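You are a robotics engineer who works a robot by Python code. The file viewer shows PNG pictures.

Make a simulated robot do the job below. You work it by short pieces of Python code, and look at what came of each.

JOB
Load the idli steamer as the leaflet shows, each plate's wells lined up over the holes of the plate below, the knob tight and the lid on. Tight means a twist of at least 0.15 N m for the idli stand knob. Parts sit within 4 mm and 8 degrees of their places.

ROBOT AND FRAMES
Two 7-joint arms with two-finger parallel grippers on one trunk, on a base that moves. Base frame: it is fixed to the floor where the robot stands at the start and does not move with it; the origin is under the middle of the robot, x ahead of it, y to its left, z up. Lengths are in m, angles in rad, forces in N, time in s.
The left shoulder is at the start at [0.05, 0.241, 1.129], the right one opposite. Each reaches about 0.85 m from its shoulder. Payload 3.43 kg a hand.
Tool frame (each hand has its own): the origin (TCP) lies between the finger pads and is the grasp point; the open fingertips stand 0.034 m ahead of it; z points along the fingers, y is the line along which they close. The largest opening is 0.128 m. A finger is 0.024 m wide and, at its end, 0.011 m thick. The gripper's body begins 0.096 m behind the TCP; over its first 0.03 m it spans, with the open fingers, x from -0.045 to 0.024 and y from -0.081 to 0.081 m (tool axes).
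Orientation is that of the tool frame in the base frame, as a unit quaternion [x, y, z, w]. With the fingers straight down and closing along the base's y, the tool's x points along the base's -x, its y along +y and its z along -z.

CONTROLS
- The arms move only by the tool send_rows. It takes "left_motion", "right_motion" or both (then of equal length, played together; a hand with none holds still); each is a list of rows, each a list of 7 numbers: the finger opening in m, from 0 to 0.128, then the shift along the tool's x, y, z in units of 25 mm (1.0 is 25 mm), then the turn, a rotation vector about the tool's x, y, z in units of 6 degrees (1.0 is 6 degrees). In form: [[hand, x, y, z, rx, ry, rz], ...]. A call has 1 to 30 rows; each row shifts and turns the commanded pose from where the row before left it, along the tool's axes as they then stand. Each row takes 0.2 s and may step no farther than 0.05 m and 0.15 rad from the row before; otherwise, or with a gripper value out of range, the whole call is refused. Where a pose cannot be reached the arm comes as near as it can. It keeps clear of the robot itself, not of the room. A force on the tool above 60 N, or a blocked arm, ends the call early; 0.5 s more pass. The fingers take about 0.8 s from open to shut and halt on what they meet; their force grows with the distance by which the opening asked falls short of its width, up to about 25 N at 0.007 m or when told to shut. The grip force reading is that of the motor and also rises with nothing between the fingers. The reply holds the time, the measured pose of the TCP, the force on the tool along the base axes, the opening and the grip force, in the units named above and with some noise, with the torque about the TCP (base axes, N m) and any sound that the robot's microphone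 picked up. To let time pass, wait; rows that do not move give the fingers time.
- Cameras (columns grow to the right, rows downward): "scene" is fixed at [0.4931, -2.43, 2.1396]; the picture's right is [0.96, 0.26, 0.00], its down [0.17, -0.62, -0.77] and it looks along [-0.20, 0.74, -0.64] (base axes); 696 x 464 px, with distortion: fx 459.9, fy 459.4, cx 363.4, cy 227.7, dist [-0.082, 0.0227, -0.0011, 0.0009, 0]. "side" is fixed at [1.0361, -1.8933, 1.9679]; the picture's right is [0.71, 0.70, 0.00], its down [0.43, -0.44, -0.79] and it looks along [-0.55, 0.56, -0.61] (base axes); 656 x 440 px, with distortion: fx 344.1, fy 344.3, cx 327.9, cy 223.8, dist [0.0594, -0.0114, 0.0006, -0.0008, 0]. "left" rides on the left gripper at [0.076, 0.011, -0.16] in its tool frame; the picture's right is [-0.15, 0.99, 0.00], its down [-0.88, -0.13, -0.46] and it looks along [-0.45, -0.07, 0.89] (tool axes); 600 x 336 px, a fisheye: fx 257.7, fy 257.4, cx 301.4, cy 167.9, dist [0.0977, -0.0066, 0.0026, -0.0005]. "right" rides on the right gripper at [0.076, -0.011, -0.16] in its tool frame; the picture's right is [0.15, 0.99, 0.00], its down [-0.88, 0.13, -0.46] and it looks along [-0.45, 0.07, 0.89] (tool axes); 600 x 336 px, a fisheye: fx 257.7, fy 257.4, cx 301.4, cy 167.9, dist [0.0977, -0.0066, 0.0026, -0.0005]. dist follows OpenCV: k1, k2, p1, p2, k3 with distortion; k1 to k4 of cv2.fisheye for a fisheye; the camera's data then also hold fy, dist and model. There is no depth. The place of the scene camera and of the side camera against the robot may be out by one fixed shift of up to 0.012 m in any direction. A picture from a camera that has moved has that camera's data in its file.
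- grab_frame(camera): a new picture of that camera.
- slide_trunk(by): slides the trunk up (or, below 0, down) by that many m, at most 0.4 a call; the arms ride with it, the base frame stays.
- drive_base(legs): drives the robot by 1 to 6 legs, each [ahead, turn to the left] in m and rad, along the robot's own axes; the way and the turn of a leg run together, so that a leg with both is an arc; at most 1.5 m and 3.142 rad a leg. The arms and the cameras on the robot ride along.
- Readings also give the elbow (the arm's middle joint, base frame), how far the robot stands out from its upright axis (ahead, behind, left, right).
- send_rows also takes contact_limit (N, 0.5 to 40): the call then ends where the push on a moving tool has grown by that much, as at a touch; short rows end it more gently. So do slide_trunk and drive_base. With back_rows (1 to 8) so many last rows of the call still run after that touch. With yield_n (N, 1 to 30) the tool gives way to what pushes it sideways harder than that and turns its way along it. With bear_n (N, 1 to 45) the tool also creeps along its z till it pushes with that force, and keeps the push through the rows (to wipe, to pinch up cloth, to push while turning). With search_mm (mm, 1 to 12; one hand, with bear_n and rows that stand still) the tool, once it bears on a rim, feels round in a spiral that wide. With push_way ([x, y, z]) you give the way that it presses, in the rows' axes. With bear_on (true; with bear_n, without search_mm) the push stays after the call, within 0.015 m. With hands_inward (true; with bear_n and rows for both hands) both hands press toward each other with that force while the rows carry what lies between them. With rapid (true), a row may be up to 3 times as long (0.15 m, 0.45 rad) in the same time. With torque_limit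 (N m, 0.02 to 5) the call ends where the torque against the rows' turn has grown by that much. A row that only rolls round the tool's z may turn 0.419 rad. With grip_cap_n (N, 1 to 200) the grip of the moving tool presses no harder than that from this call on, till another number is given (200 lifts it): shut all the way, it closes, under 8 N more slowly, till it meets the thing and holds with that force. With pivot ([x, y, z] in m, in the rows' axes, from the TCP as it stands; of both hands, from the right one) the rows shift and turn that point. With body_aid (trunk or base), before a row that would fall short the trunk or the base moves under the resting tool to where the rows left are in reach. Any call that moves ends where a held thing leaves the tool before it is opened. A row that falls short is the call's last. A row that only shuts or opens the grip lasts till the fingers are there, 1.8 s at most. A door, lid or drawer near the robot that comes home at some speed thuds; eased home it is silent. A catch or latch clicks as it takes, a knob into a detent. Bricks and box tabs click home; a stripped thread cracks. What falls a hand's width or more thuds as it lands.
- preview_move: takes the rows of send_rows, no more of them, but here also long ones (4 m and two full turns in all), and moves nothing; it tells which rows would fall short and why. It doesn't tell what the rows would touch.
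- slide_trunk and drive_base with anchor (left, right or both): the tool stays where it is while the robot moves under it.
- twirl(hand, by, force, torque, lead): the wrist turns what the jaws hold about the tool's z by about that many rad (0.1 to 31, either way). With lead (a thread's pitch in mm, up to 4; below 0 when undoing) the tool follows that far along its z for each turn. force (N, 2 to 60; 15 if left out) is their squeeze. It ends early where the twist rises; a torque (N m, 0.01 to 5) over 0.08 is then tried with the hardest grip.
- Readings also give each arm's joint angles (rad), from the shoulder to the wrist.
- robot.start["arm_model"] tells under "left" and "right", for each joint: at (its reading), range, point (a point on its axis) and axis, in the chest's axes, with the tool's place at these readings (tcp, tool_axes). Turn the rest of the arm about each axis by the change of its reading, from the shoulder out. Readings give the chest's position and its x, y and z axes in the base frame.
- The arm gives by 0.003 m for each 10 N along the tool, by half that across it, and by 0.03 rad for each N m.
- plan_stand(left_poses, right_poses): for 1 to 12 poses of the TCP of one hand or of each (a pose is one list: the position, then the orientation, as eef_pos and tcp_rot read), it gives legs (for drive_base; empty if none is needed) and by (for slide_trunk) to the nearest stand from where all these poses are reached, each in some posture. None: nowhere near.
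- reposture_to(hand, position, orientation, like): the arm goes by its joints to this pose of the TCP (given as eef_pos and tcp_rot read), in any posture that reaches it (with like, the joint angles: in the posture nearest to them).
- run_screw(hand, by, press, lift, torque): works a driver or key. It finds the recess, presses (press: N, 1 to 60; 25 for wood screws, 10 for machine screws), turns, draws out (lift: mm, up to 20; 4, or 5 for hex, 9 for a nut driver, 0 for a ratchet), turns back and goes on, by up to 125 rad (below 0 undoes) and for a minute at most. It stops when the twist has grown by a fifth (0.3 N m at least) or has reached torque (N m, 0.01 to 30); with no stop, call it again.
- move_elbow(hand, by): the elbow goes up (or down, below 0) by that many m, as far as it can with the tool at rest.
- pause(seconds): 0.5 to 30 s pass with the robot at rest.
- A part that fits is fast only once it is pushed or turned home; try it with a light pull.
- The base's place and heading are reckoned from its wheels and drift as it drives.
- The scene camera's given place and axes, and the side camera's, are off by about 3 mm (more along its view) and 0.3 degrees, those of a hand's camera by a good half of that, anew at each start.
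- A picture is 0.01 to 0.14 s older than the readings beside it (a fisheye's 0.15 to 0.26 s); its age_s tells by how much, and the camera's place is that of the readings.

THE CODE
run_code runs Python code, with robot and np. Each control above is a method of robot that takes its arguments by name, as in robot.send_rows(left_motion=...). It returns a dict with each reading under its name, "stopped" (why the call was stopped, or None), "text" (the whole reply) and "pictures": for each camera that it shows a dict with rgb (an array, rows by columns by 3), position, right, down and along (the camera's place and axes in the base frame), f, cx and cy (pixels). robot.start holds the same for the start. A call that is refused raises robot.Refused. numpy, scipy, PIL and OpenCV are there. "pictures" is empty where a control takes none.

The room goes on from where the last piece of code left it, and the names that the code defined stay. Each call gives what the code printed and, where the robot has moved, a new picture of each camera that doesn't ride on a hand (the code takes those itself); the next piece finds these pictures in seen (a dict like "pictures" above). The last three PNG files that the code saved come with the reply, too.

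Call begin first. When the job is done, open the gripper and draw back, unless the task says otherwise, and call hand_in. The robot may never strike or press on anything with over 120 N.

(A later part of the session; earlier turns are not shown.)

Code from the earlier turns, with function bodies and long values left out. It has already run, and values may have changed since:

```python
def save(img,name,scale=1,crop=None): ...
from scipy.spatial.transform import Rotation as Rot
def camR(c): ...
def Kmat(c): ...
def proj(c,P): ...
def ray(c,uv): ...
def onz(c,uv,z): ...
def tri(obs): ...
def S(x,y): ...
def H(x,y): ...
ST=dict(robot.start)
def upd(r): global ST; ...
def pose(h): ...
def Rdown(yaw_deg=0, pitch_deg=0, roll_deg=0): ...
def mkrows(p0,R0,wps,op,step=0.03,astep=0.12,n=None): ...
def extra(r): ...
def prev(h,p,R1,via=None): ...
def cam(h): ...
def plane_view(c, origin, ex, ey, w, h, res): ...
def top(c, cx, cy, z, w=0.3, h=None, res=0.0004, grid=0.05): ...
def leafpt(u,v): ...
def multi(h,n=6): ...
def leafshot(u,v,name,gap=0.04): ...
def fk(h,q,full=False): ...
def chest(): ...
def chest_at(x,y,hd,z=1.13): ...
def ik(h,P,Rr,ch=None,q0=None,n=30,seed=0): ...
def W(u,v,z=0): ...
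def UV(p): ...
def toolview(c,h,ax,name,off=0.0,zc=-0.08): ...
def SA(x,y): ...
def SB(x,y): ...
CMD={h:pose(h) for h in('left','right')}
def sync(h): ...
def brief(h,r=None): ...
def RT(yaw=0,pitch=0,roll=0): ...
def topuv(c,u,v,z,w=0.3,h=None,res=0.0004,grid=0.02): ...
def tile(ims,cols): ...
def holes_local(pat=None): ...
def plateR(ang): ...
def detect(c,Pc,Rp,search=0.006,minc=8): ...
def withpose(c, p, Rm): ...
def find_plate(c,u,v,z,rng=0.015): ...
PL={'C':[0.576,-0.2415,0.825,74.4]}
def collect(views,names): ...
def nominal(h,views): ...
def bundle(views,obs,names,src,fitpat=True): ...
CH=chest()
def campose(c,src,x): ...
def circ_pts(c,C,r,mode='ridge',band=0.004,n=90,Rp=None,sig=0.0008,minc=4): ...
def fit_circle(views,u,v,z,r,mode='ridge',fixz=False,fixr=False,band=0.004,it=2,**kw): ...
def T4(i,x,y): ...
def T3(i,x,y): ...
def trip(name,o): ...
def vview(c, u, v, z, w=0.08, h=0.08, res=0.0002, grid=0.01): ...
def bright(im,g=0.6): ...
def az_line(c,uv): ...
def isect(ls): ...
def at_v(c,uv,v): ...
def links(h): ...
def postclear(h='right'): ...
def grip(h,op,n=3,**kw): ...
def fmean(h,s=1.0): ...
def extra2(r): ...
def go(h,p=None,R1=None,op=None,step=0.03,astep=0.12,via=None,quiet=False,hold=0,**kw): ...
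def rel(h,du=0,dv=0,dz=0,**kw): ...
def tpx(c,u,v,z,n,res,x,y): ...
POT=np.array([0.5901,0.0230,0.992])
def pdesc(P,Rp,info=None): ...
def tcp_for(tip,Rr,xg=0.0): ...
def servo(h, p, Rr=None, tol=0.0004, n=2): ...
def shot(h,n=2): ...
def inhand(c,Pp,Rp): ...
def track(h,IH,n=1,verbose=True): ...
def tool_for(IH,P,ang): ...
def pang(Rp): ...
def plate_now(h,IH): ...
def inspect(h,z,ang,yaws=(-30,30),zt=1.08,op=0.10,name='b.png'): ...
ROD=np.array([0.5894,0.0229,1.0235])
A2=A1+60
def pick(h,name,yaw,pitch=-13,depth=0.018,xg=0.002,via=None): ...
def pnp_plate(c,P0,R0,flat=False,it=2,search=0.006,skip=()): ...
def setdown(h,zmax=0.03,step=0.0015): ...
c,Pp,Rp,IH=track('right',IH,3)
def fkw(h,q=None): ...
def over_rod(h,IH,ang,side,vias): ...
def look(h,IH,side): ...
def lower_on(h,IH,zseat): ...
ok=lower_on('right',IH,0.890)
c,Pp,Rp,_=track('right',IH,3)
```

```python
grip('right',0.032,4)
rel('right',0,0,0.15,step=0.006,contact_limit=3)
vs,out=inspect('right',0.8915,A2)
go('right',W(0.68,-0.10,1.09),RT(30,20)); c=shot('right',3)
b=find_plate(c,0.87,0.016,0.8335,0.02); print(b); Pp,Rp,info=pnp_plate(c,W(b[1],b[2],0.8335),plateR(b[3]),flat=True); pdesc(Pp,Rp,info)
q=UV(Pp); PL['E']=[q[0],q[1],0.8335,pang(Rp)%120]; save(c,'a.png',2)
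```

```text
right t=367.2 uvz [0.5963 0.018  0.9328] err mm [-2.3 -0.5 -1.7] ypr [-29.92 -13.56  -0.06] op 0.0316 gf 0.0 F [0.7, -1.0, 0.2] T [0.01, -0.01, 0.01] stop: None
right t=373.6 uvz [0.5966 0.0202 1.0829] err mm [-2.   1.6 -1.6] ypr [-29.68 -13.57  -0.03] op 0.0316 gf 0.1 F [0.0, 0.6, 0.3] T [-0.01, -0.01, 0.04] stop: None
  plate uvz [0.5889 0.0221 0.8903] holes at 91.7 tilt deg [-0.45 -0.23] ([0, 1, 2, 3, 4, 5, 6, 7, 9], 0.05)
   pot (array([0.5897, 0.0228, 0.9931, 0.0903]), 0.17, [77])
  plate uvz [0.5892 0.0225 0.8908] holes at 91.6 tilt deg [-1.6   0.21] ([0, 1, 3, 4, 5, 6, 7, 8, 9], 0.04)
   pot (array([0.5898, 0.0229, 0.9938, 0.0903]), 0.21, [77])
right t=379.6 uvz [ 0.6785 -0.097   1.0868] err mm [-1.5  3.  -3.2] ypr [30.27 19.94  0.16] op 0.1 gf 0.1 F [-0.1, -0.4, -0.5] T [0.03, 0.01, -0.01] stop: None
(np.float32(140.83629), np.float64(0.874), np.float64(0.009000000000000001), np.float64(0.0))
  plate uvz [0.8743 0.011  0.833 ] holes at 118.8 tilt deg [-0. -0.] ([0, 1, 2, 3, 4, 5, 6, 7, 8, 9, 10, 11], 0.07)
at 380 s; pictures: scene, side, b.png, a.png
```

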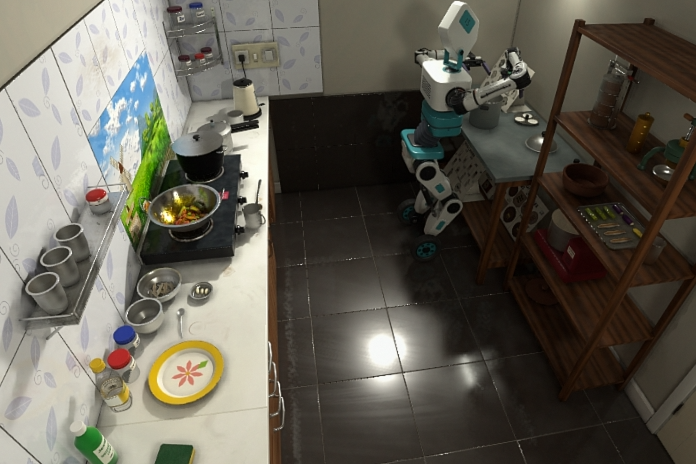

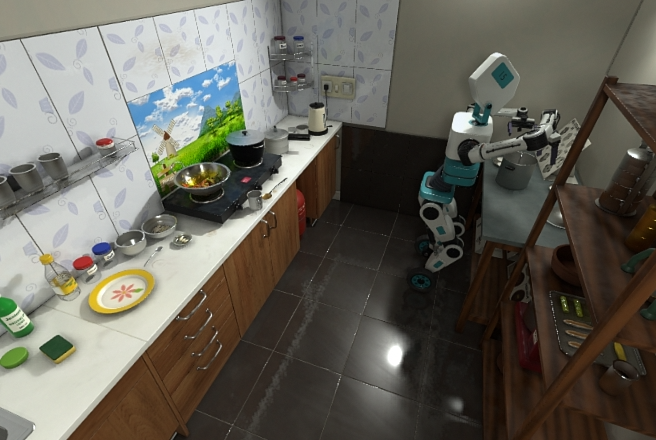

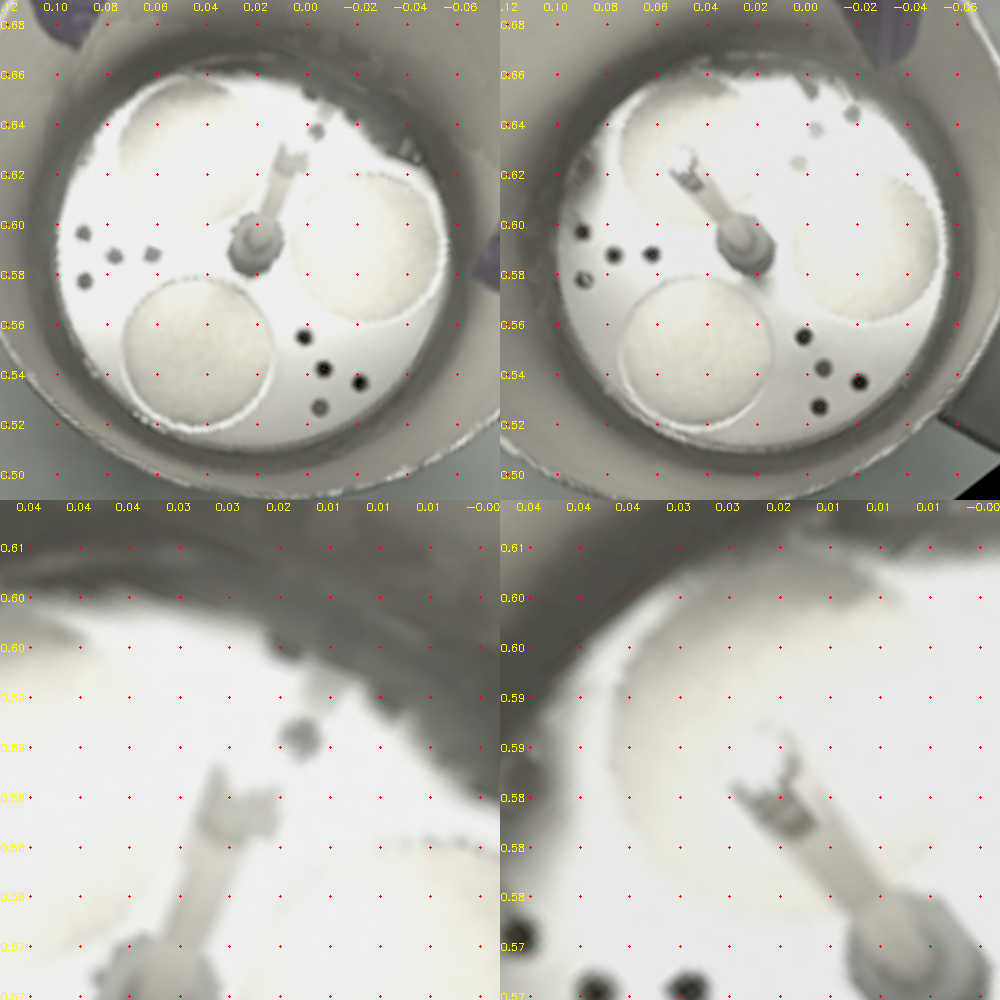

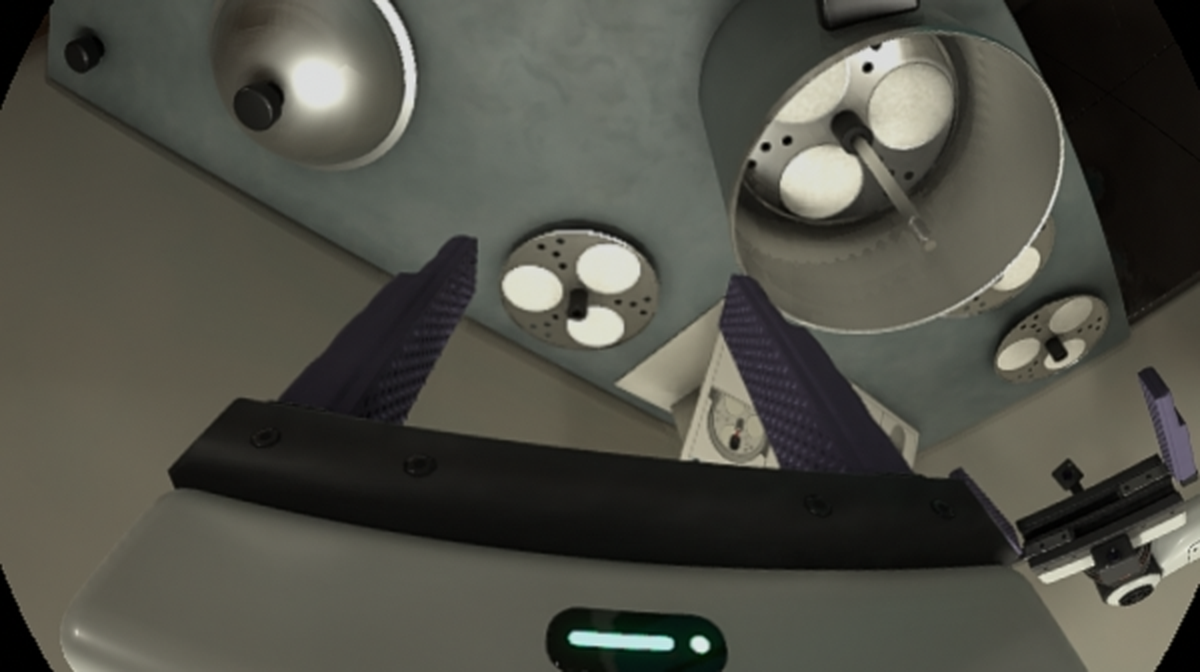

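```python
A1=31.2; A2=91.2
go('right',W(0.60,-0.2,1.10),RT(45,30),op=0.128)
go('right',W(0.59,-0.185,1.075),RT(90,80)); print(links('right'))
go('left',W(0.58,0.24,1.11),RT(-20,0),via=[(W(0.58,0.25,1.12),RT(-60,40))])
vs,out=inspect('left',0.8915,A2,yaws=(30,-30,-100),zt=1.085)
cr=shot('right',3); save(bright(vview(cr,ROD[0],ROD[1],1.02,0.22,0.1,0.0002)),'a.png')
```

```text
right t=381.5 uvz [ 0.5963 -0.1988  1.0985] err mm [-3.7  1.2 -1.5] ypr [45.09 30.43 -0.13] op 0.1278 gf 0.1 F [-0.3, 0.4, 0.4] T [0.01, 0.01, 0.02] stop: None
right t=383.9 uvz [ 0.5892 -0.1823  1.0727] err mm [-0.8  2.7 -2.3] ypr [89.06 80.05  1.04] op 0.1278 gf 0.2 F [-0.4, 0.5, 0.1] T [0.01, -0.02, -0.01] stop: None
[array([ 0.2787, -0.3306,  1.1282]), array([ 0.3743, -0.6255,  1.108 ]), array([ 0.5903, -0.4164,  1.1097])]
left t=387.6 uvz [0.5799 0.2397 1.1076] err mm [-0.1 -0.3 -2.4] ypr [-19.44   0.01   0.11] op 0.1279 gf 0.0 F [0.0, 0.5, -0.5] T [-0.04, 0.02, 0.01] stop: None
  plate uvz [0.589  0.0216 0.8946] holes at 91.2 tilt deg [ 0.03 -0.03] ([0, 1, 4, 5, 6, 7, 8, 9], 0.09)
   pot (array([0.59  , 0.0223, 0.9971, 0.0903]), 0.2, [78])
  plate uvz [0.5892 0.0219 0.894 ] holes at 91.3 tilt deg [0.37 0.39] ([0, 1, 2, 3, 4, 5, 6, 7], 0.07)
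   pot (array([0.5901, 0.0222, 0.9971, 0.0903]), 0.2, [76])
  plate uvz [0.5893 0.0227 0.8944] holes at 91.1 tilt deg [ 0.23 -0.67] ([0, 1, 2, 3, 4, 5, 6, 7, 8, 9, 10, 11], 0.06)
   pot (array([0.5899, 0.0224, 0.9963, 0.0903]), 0.19, [73])
at 396 s; pictures: scene, side, b.png, a.png
```

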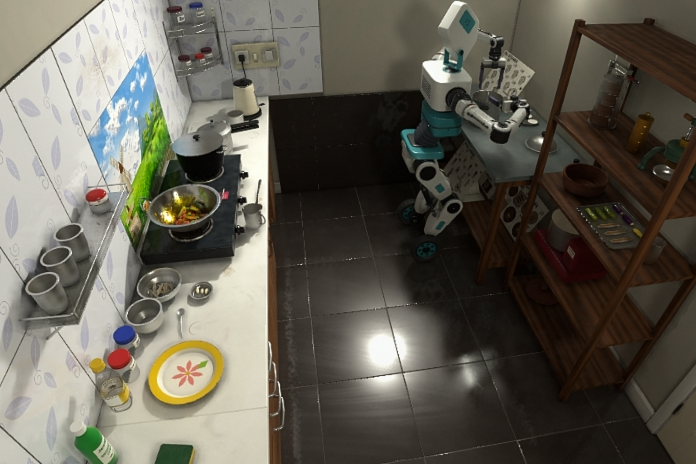

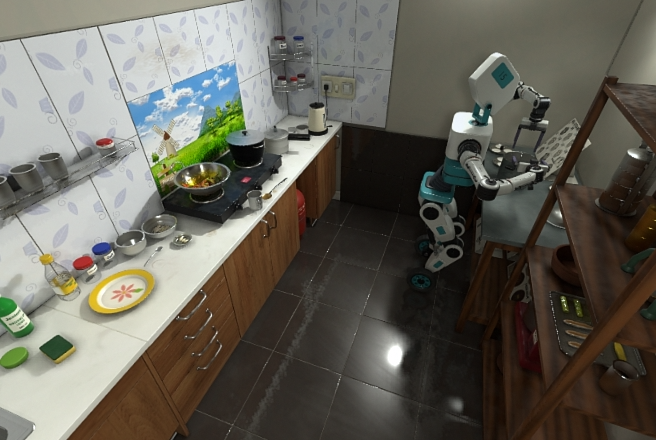

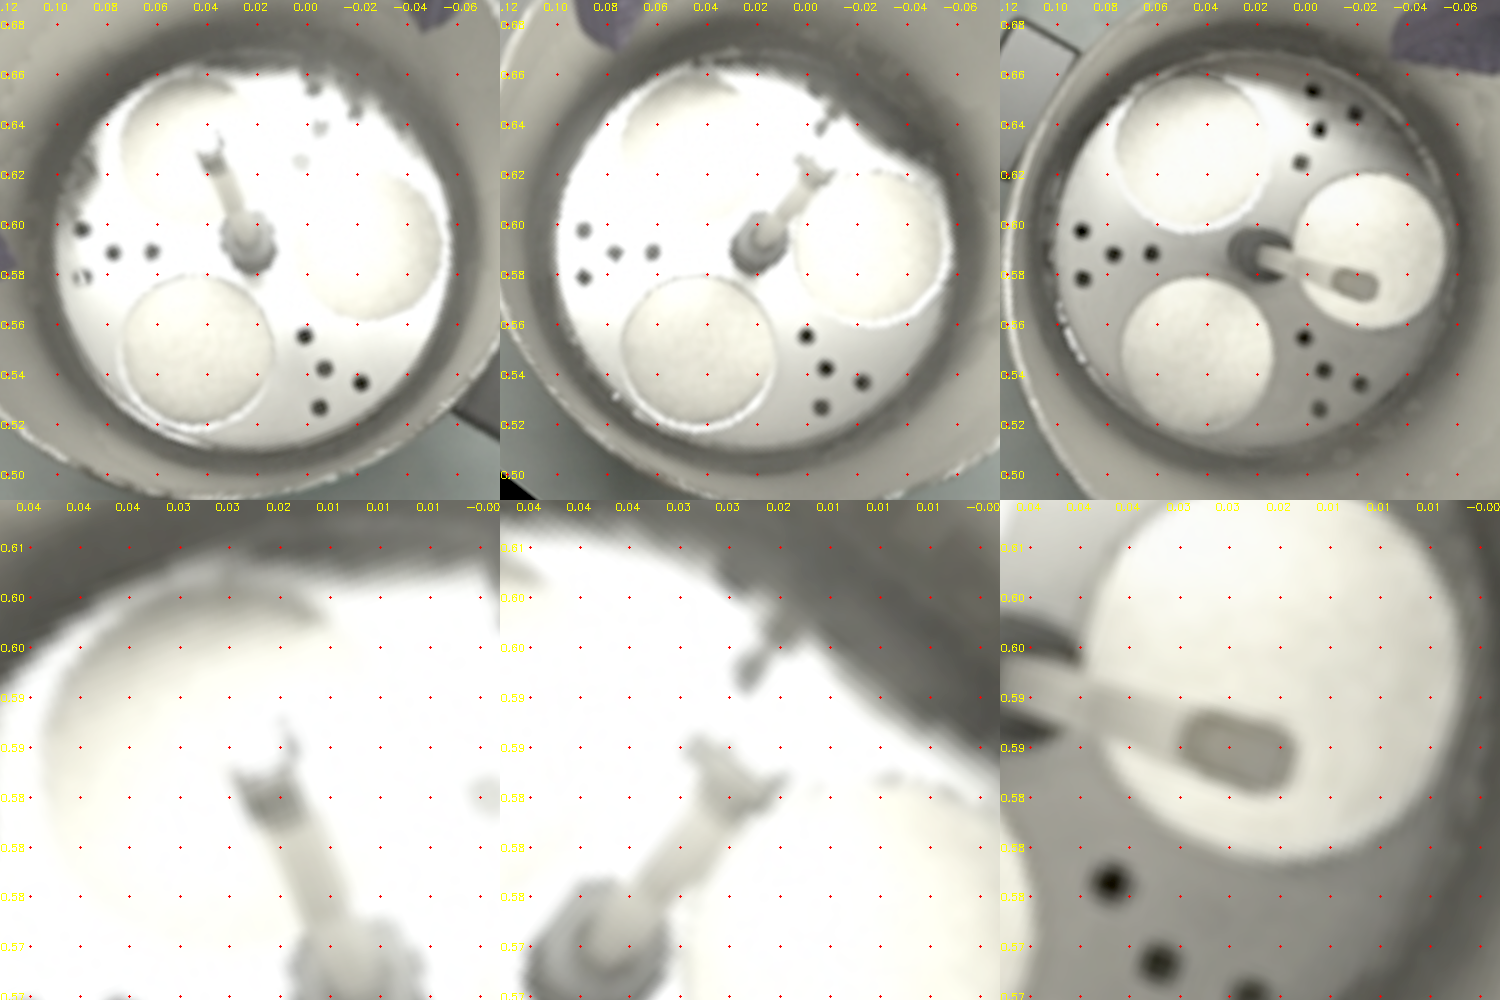

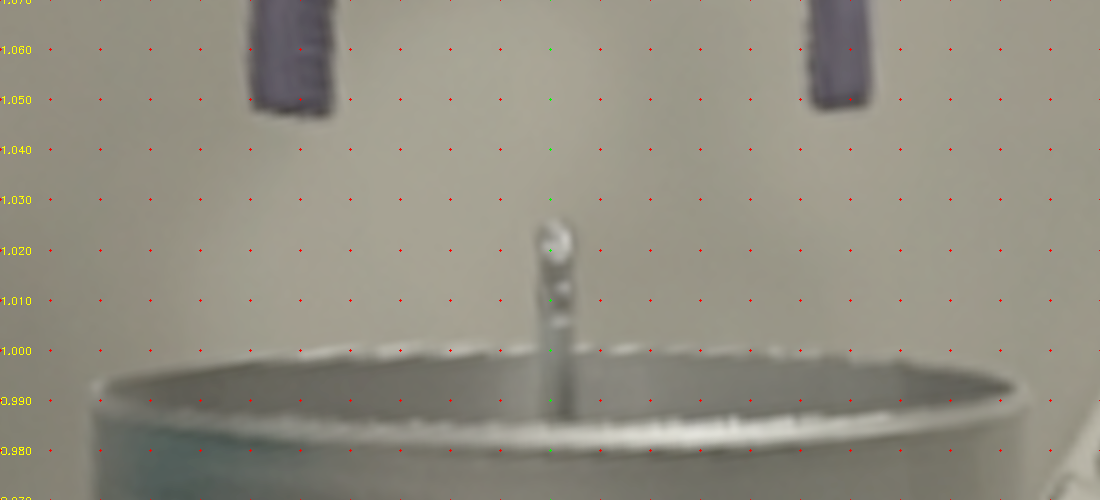

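```python
def pick(h,name,yaw,pitch=-13,depth=0.0185,xg=0.002,via=None,up=0.06):
    u,v,z,a=PL[name]; Rg=RT(yaw,pitch)
    pg=tcp_for(W(u,v,0.8583-depth),Rg,xg)
    go(h,pg+W(0,0,up),Rg,op=0.10,via=via); c=shot(h,2); Pp,Rp,info=pnp_plate(c,W(u,v,z),plateR(a),flat=True); pdesc(Pp,Rp,info); print(links(h),ST[h+'_joint angles'])
    q=UV(Pp); assert np.hypot(q[0]-u,q[1]-v)<0.004 and abs(q[2]-0.834)<0.006
    pg=tcp_for(W(q[0],q[1],0.8583-depth),Rg,xg)
    go(h,pg+W(0,0,0.03),op=0.036,quiet=True,hold=2); servo(h,pg+W(0,0,0.03),n=1)
    r=rel(h,0,0,-0.03,step=0.005,contact_limit=4,hold=2); assert not r['stopped']; servo(h,pg)
    grip(h,0.0,5); c1=shot(h,2); Pp,Rp,info=pnp_plate(c1,Pp,Rp); pdesc(Pp,Rp,info); IH=inhand(c1,Pp,Rp)
    rel(h,0,0,0.005,step=0.001,quiet=True); print(fmean(h)); c,Pp,Rp,IH=track(h,IH,2)
    assert ST[h+'_opening']>0.018
    rel(h,0,0,0.012,step=0.004,quiet=True); c,Pp,Rp,IH=track(h,IH,3); save(c,'a.png',2)
    return IH
ROD[:2]=[0.5893,0.0223]
IH=pick('left','B',-1.5,via=[(W(0.58,0.25,1.08),RT(-20,0))])
```

```text
left t=400.5 uvz [0.5749 0.2831 0.9302] err mm [-1.5  1.3 -2.3] ypr [ -1.14 -13.13   0.03] op 0.0999 gf 0.0 F [-0.1, 0.5, -0.3] T [0.01, -0.03, 0.0] stop: None
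  plate uvz [0.5678 0.2819 0.8361] holes at 58.9 tilt deg [-0. -0.] ([0, 1, 3, 4, 5, 6, 7, 8, 9, 10, 11], 0.09)
[array([0.2805, 0.1517, 1.1282]), array([0.3757, 0.4402, 1.1934]), array([0.628 , 0.2809, 1.1568])] [-0.845, 1.899, 0.815, 1.965, 1.876, -1.625, 0.602]
  fk err mm [-0.33 -0.71  1.04]
left t=404.6 uvz [0.5772 0.2817 0.8732] err mm [-1.   0.5 -1.9] ypr [ -1.12 -12.75   0.19] op 0.0358 gf 0.1 F [-0.2, 0.3, 0.6] T [0.0, -0.02, 0.01] stop: None
  fk err mm [-1.06  0.06 -0.39]
left t=407.6 uvz [0.5784 0.282  0.8726] err mm [ 1.2  0.7 -0.7] ypr [ -1.26 -12.91  -0.03] op 0.0204 gf 25.5 F [0.3, 0.8, 5.0] T [-0.08, -0.01, -0.02] stop: None
  plate uvz [0.5673 0.2808 0.8371] holes at 59.7 tilt deg [-0.61 -0.06] ([1, 2, 3, 4, 5, 6, 7, 11], 0.05)
(array([ 0.14,  0.01, -2.08]), array([ 0.018, -0.008, -0.01 ]))
  plate uvz [0.5673 0.2817 0.8398] holes at 59.7 tilt deg [-0.46 -0.24] ([1, 2, 3, 4, 5, 6, 7, 11], 0.04)
     in hand [ 1.9691 -0.4172 36.8031] moved mm [-0.03  0.02 -0.03] deg [0.08 0.14 0.03] op 0.0204
  plate uvz [0.5663 0.282  0.8527] holes at 59.6 tilt deg [-0.23 -0.2 ] ([1, 2, 3, 4, 5, 6, 7, 11], 0.06)
     in hand [ 1.9763 -0.4156 36.8207] moved mm [0.01 0.   0.02] deg [0.1  0.06 0.05] op 0.0204
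at 412 s; pictures: scene, side, a.png
```

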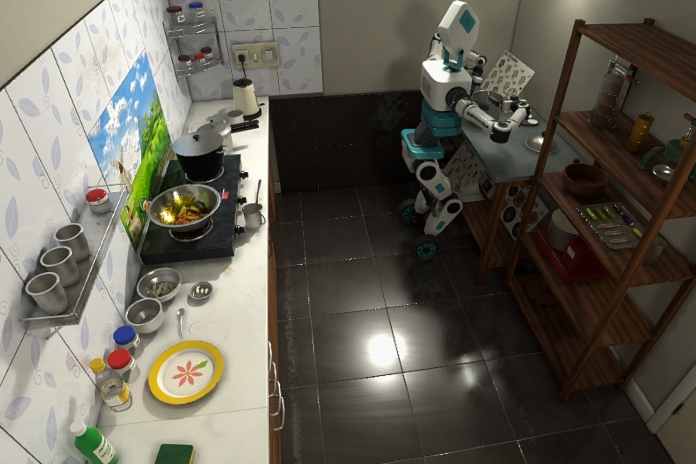

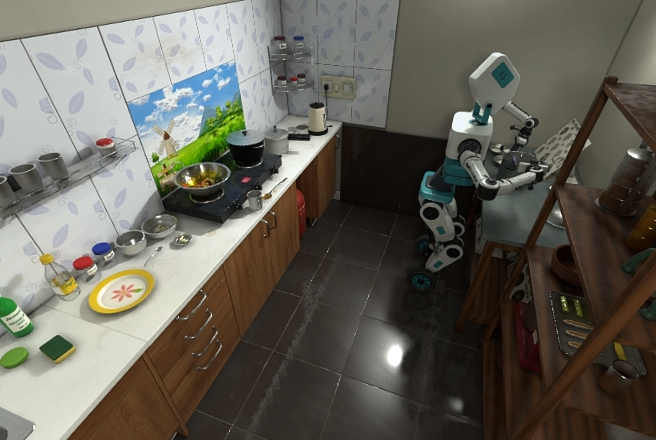

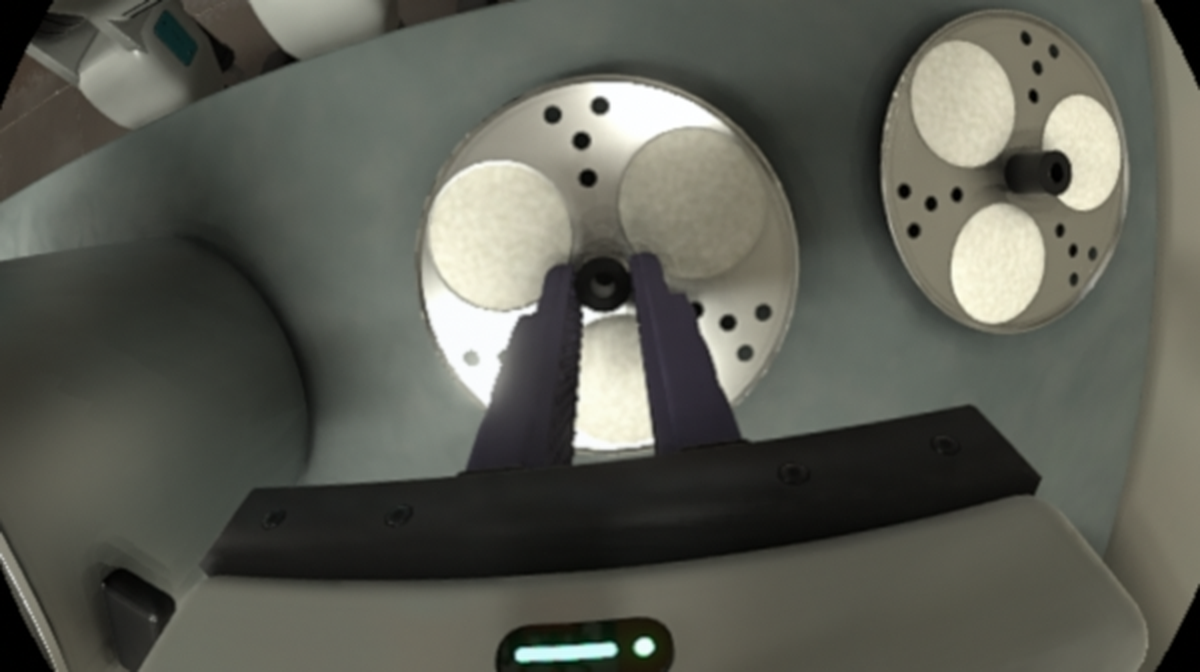

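```python
ZB={'left':0.0035,'right':0.0}
def over_rod(h,IH,ang,side,vias):
    for (u,v,z,a) in vias:
        p_,R_=tool_for(IH,W(u,v,z),a); r=go(h,p_,R_,step=0.012,astep=0.06); assert not r['stopped'] and ST[h+'_opening']>0.018 and 'out of reach' not in r['text']
    p_,R_=tool_for(IH,W(ROD[0],ROD[1],1.062+ZB[h]),ang); r=go(h,p_,R_,step=0.014,astep=0.06); assert not r['stopped'] and 'out of reach' not in r['text']
    p_,R_=tool_for(IH,W(ROD[0],ROD[1],1.036+ZB[h]),ang); r=go(h,p_,step=0.004,contact_limit=2,hold=2); assert not r['stopped']
    servo(h,p_,n=2)
    look(h,IH,side)
def look(h,IH,side):
    c,Pp,Rp,_=track(h,IH,3); pdesc(*plate_now(h,IH)); pz=UV(plate_now(h,IH)[0])[2]
    save(bright(tile([topuv(c,ROD[0],ROD[1],z,0.04,0.04,0.0001,0.005) for z in(ROD[2]+ZB[h],pz+0.025)]+[topuv(c,POT[0],POT[1],POT[2]+ZB[h],0.28,0.28,0.0007,0)],3)),'a.png')
    if side: save(bright(vview(shot(side,3),ROD[0],ROD[1],1.02,0.22,0.1,0.0002)),'b.png')
def prevplate(h,IH,pts):
    w=[tool_for(IH,W(u,v,z),a) for u,v,z,a in pts]; return prev(h,*w[-1],via=w[:-1])
r=prevplate('left',IH,[(0.57,0.28,0.95,59),(0.58,0.25,1.066,45),(ROD[0],ROD[1],1.066,A1),(ROD[0],ROD[1],0.92,A1)])
if 'every row' in r['text']: over_rod('left',IH,A1,'right',[(0.57,0.28,0.95,59),(0.58,0.25,1.066,45)])
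```

```text
left hand would fall short: row 11, 12 (row 11: joint 2, 6 at its end (1 is at the shoulder); short by 0.01 m and 0.017 rad; another posture of the arm reaches the last pose; with body_aid the robot looks for a place from which the rows are in reach)
at 412 s; pictures: scene, side
```

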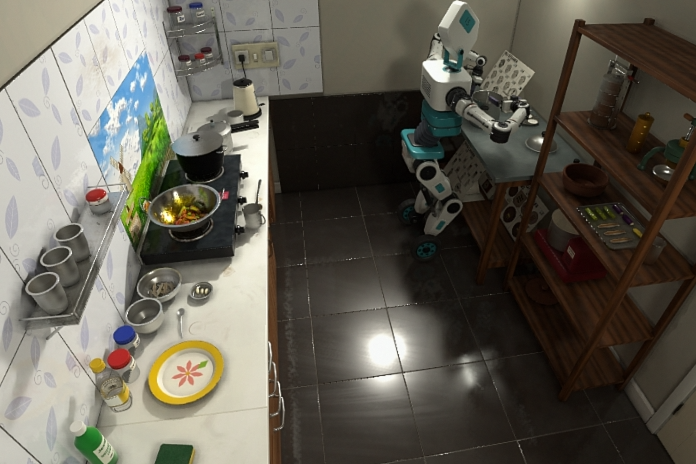

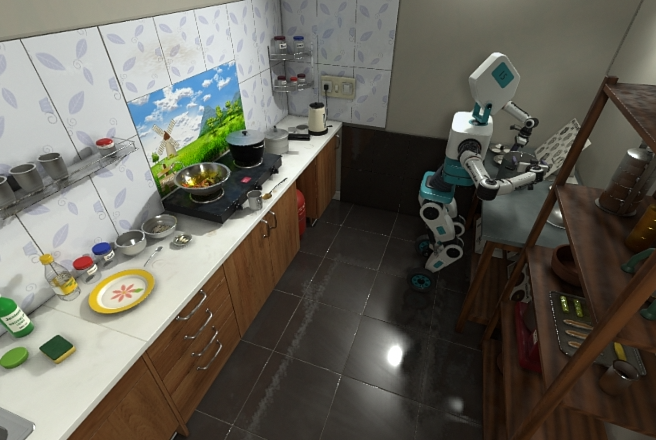

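```python
r=prevplate('left',IH,[(0.57,0.28,0.95,90),(0.58,0.25,1.066,130),(ROD[0],ROD[1],1.066,A1+120),(ROD[0],ROD[1],0.92,A1+120)])
for z in(1.066,0.92):
    p_,R_=tool_for(IH,W(ROD[0],ROD[1],z),A1+120)
    for o in ik('left',p_,R_,q0=np.array([-0.6,2.3,0.8,1.9,2.0,-1.6,-1.0]),n=1): print(np.round(o[1],2),UV(o[2]))
```

```text
every row is in reach
at 412 s; pictures: scene, side
```

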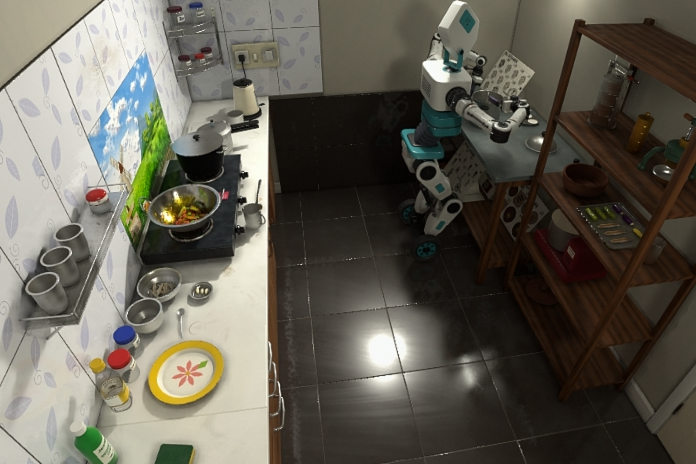

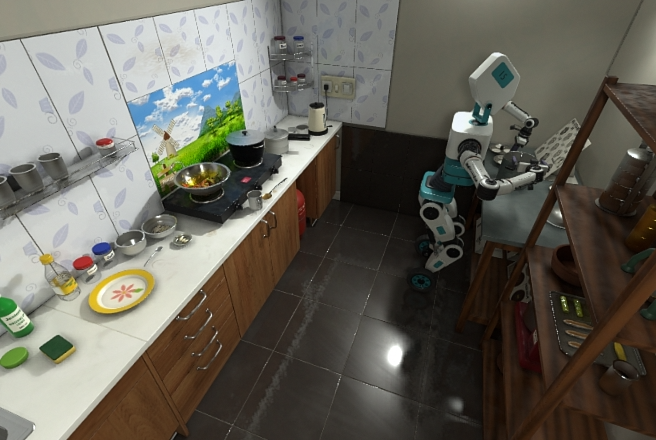

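```python
over_rod('left',IH,A1+120,'right',[(0.57,0.28,0.95,90),(0.58,0.25,1.066,130)]); print(ST['left_joint angles'])
```

```text
left t=414.5 uvz [0.5762 0.2857 0.9838] err mm [-2.7  0.2 -1.6] ypr [ 29.41 -13.15  -0.  ] op 0.0204 gf 25.2 F [-0.7, 0.0, -2.1] T [0.02, -0.02, 0.03] stop: None
left t=417.2 uvz [0.5827 0.2623 1.1   ] err mm [-0.7  2.4 -1.4] ypr [ 69.16 -13.08   0.02] op 0.0204 gf 24.7 F [-0.5, -0.6, -1.3] T [0.01, -0.04, -0.01] stop: None
left t=421.1 uvz [0.5882 0.0339 1.0986] err mm [-0.6  1.2 -2.3] ypr [ 90.63 -13.41  -0.08] op 0.0204 gf 25.4 F [0.9, -0.6, -2.3] T [0.03, -0.02, 0.01] stop: None
left t=423.1 uvz [0.5872 0.0357 1.0726] err mm [-1.7  3.  -2.3] ypr [ 90.73 -13.42  -0.06] op 0.0204 gf 25.1 F [0.1, -0.4, -2.0] T [0.0, 0.05, 0.01] stop: None
  fk err mm [ 0.24 -0.59 -0.49]
  plate uvz [0.5891 0.0232 1.0401] holes at 31.9 tilt deg [-0.57  0.41] ([1, 2, 3, 4, 6, 7, 11], 0.14)
     in hand [ 1.6946 -0.3274 36.6321] moved mm [-0.28  0.09 -0.19] deg [ 0.48  0.38 -0.15] op 0.0204
  plate uvz [0.5892 0.0229 1.04  ] holes at 31.6 tilt deg [-0.14  0.03] None
[-0.576, 2.438, 0.991, 2.021, 2.398, -1.23, 2.602]
at 426 s; pictures: scene, side, a.png, b.png
```

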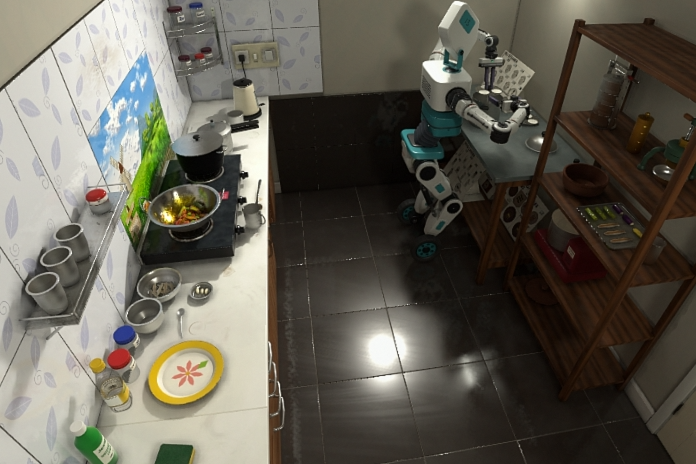

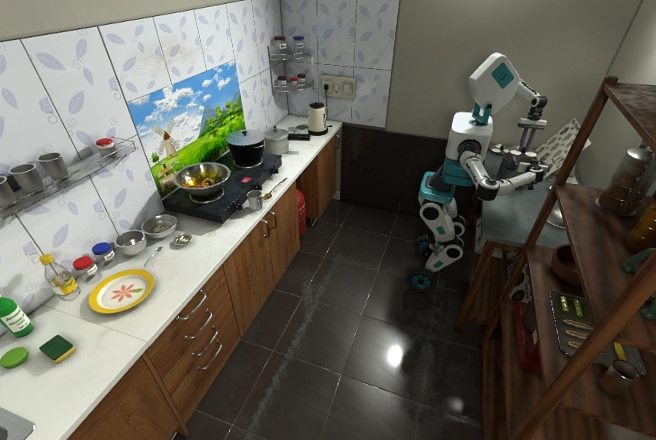

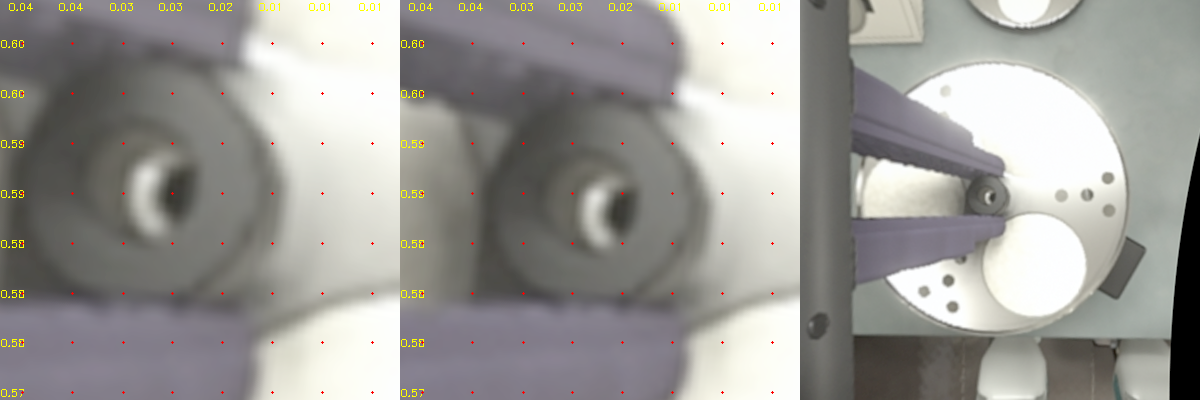

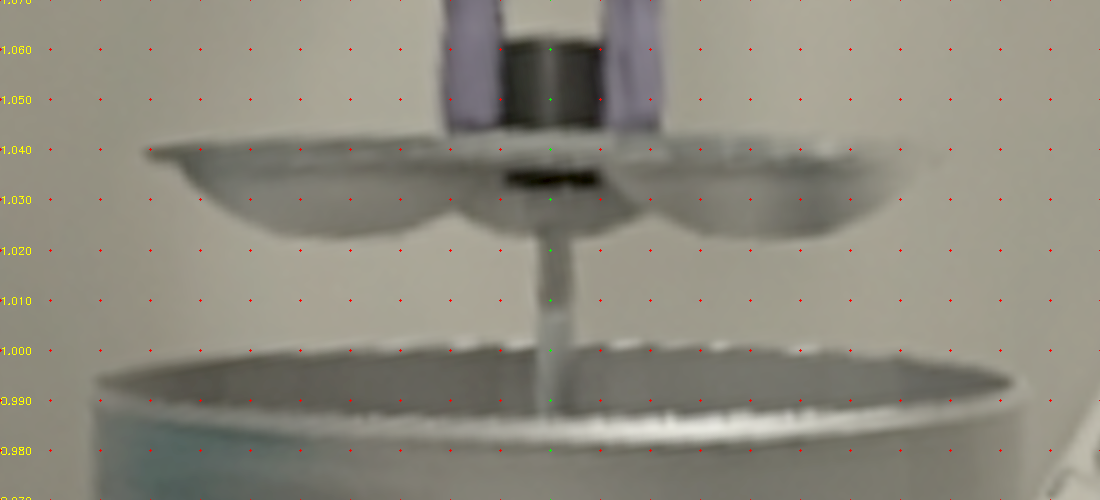

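```python
def lower_on(h,IH,zseat):
    zseat+=ZB[h]
    r=rel(h,0,0,-0.036,step=0.0015,contact_limit=2); pdesc(*plate_now(h,IH))
    if r['stopped']: return False
    while True:
        q=UV(plate_now(h,IH)[0]); e=q[:2]-ROD[:2]; print('  off mm',e*1000)
        if np.linalg.norm(e)>0.0009: rel(h,-e[0]*0.6,-e[1]*0.6,0,quiet=True,hold=1)
        d=q[2]-zseat-0.010
        if d<0.003: break
        r=rel(h,0,0,-min(d,0.04),step=0.004,contact_limit=2,quiet=True)
        if r['stopped']: pdesc(*plate_now(h,IH)); return False
    ok=setdown(h,0.022); pdesc(*plate_now(h,IH)); return ok
rel('left',0.0003,-0.0005,0,quiet=True)
ok=lower_on('left',IH,0.921); print(ok)
c,Pp,Rp,_=track('left',IH,3); save(c,'a.png',2)
if ok and abs(UV(Pp)[2]-0.9245)<0.003:
    grip('left',0.032,4); rel('left',0,0,0.125,step=0.006,contact_limit=3)
    vs,out=inspect('left',0.9245,A1,yaws=(90,30),zt=1.085)
```

```text
> stopped in row 8 (left hand): the force on the tool changed by as much as was asked; the commanded pose now lies on the row's line, as far along as the tool got
left t=428.1 uvz [0.5887 0.0321 1.0661] err mm [-0.4  1.4 -0.1] ypr [ 90.63 -13.41  -0.08] op 0.0204 gf 25.1 F [-0.6, 0.2, -1.2] T [0.07, 0.02, 0.01] stop: stopped in row 8 (left hand): the force on the tool changed by as much as was asked; the commanded pose now lies on the row's line, as far along as the tool got
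  plate uvz [0.5893 0.0214 1.0309] holes at 31.6 tilt deg [-0.02  0.03] None
False
  plate uvz [0.5883 0.0216 1.0306] holes at 31.8 tilt deg [-0.63  0.28] ([1, 2, 3, 4, 6, 7, 11], 0.12)
     in hand [ 1.6928 -0.3079 36.5892] moved mm [-0.28  0.11 -0.23] deg [ 0.54  0.48 -0.12] op 0.0204
at 429 s; pictures: scene, side, a.png
```

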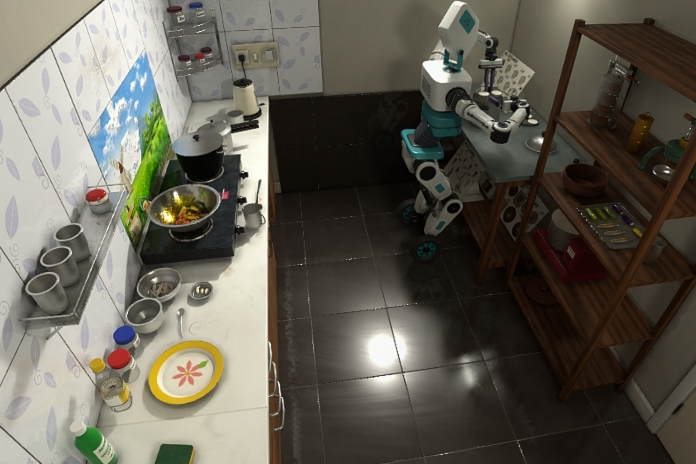

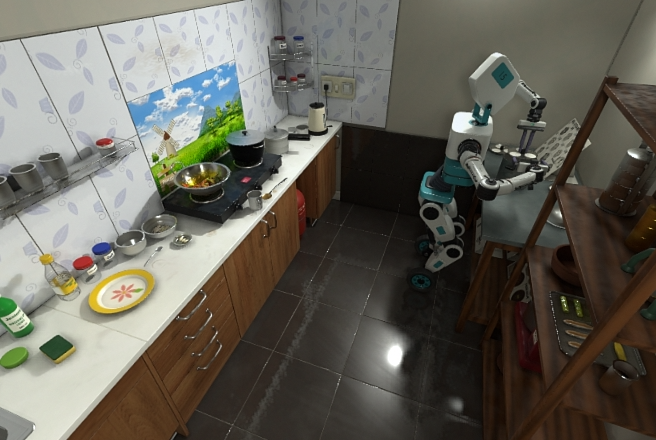

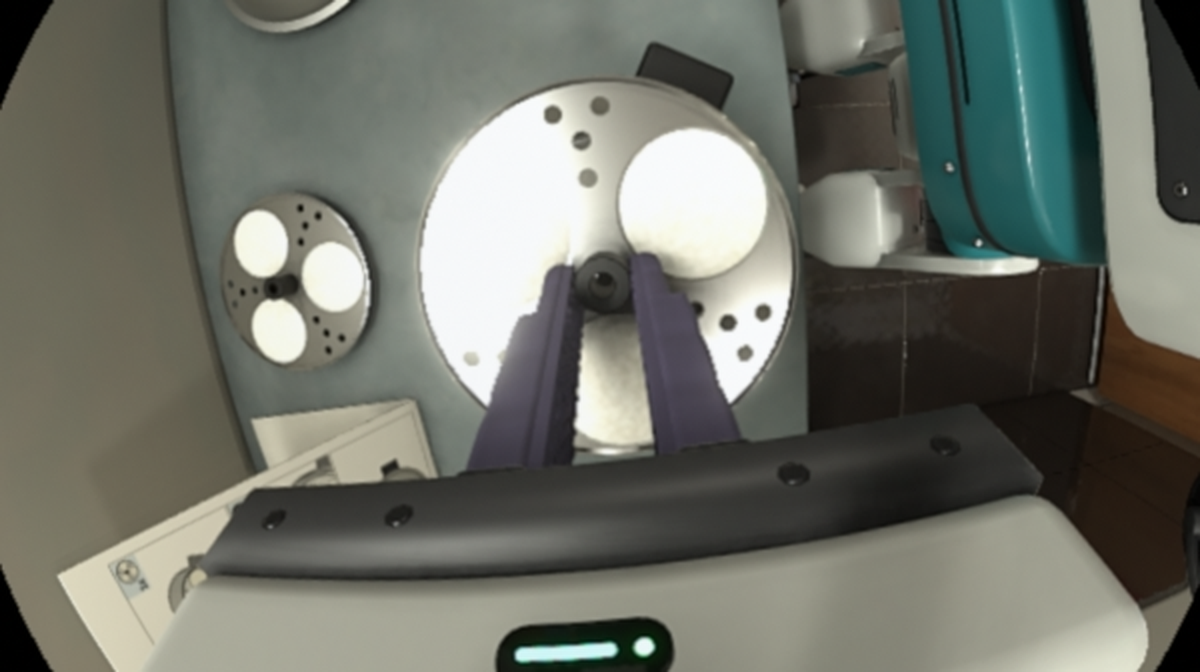

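```python
print(fmean('left',1.0)); look('left',IH,'right')
```

```text
(array([ 1.25,  1.66, -0.54]), array([ 0.047, -0.066, -0.01 ]))
  plate uvz [0.5884 0.0217 1.0306] holes at 31.8 tilt deg [-0.57  0.33] ([1, 2, 3, 4, 6, 7, 11], 0.12)
     in hand [ 1.6804 -0.328  36.5907] moved mm [-0.3   0.09 -0.23] deg [ 0.48  0.52 -0.15] op 0.0204
  plate uvz [0.5885 0.0213 1.0304] holes at 31.5 tilt deg [-0.13 -0.19] None
at 431 s; pictures: scene, side, a.png, b.png
```

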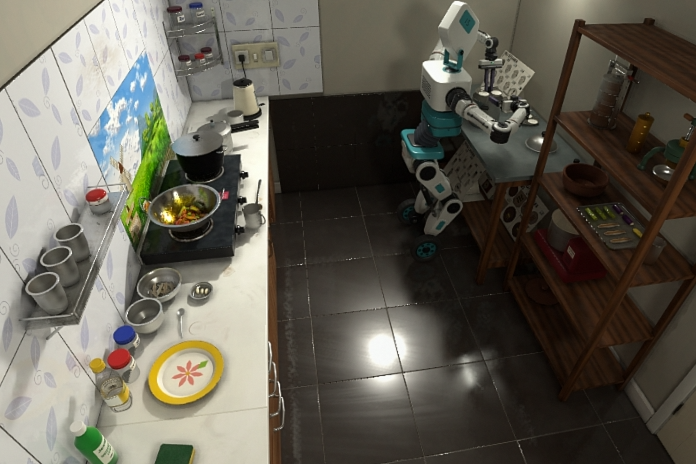

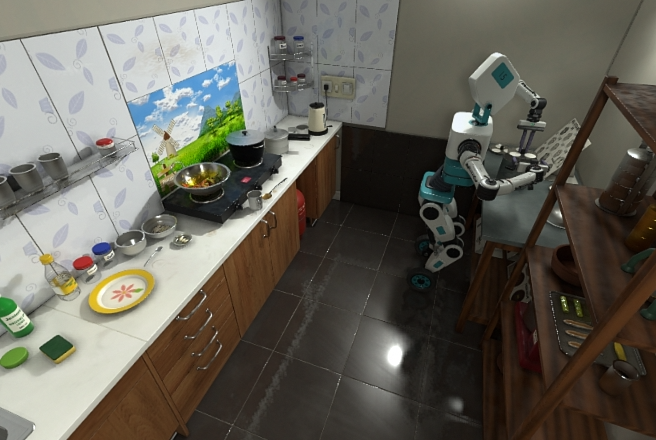

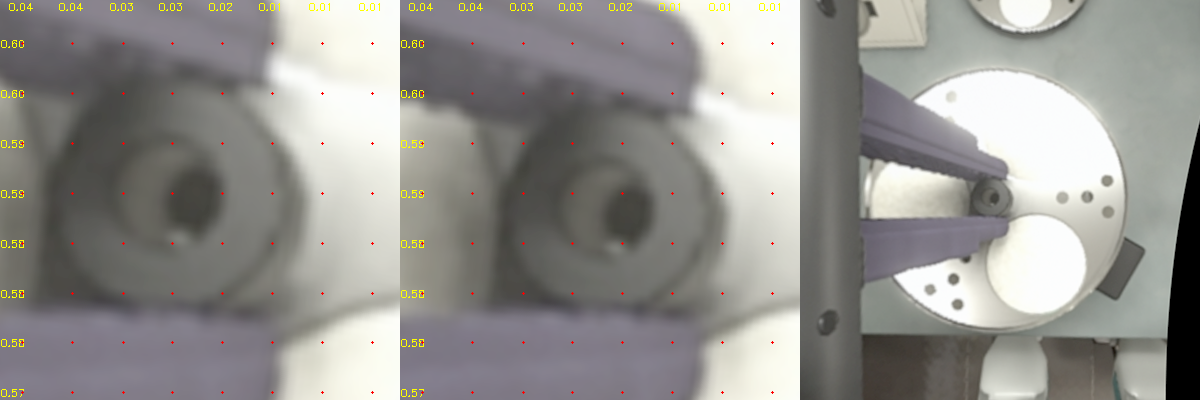

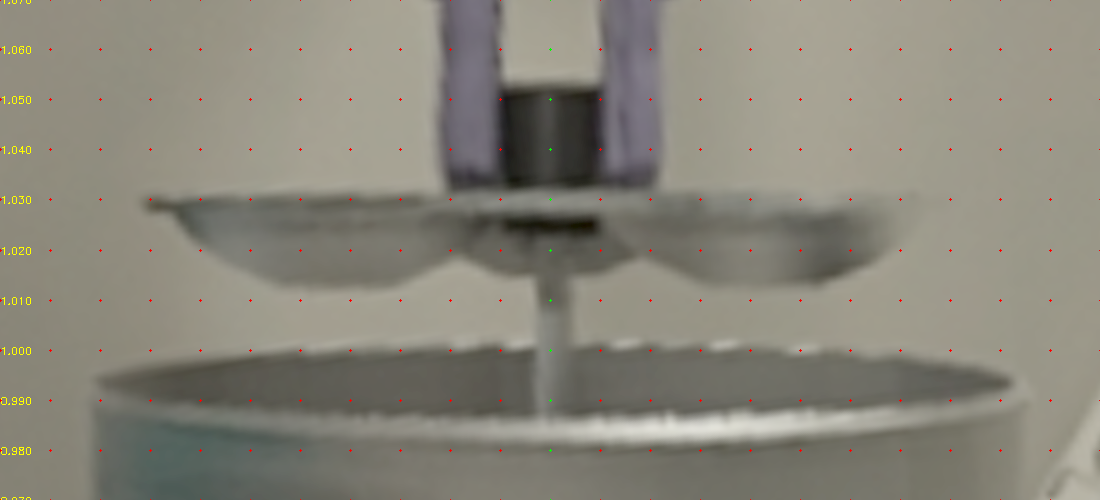

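```python
rel('left',0.0007,0.001,0,quiet=True,hold=2); print(fmean('left',0.8)); pdesc(*plate_now('left',IH))
ROD[:2]=[0.5893,0.0225]
ok=lower_on('left',IH,0.921); print(ok)
c,Pp,Rp,_=track('left',IH,3); save(c,'a.png',2)
if ok and abs(UV(Pp)[2]-0.9245)<0.003:
    grip('left',0.032,4); rel('left',0,0,0.125,step=0.006,contact_limit=3)
    vs,out=inspect('left',0.9245,A1,yaws=(90,30),zt=1.085)
```

```text
(array([-0.01, -0.07, -1.99]), array([ 0.064, -0.029,  0.02 ]))
  plate uvz [0.5898 0.0223 1.0309] holes at 31.6 tilt deg [ 0.01 -0.01] None
   > stopped in row 3 (left hand): the force on the tool changed by as much as was asked; the commanded pose now lies on the row's line, as far along as the tool got
left t=433.2 uvz [0.5895 0.0331 1.0652] err mm [-0.4  1.4  0.2] ypr [ 90.65 -13.22   0.05] op 0.0204 gf 24.8 F [0.6, 0.1, -2.1] T [-0.01, 0.01, 0.01] stop: stopped in row 3 (left hand): the force on the tool changed by as much as was asked; the commanded pose now lies on the row's line, as far along as the tool got
  plate uvz [0.5893 0.0227 1.0293] holes at 31.5 tilt deg [ 0.03 -0.11] None
False
  plate uvz [0.5891 0.023  1.0297] holes at 31.7 tilt deg [-0.67  0.64] ([1, 2, 3, 4, 5, 6, 11], 0.1)
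     in hand [ 1.7903 -0.2381 36.385 ] moved mm [-0.19  0.18 -0.44] deg [ 0.71  0.76 -0.01] op 0.0204
at 434 s; pictures: scene, side, a.png
```

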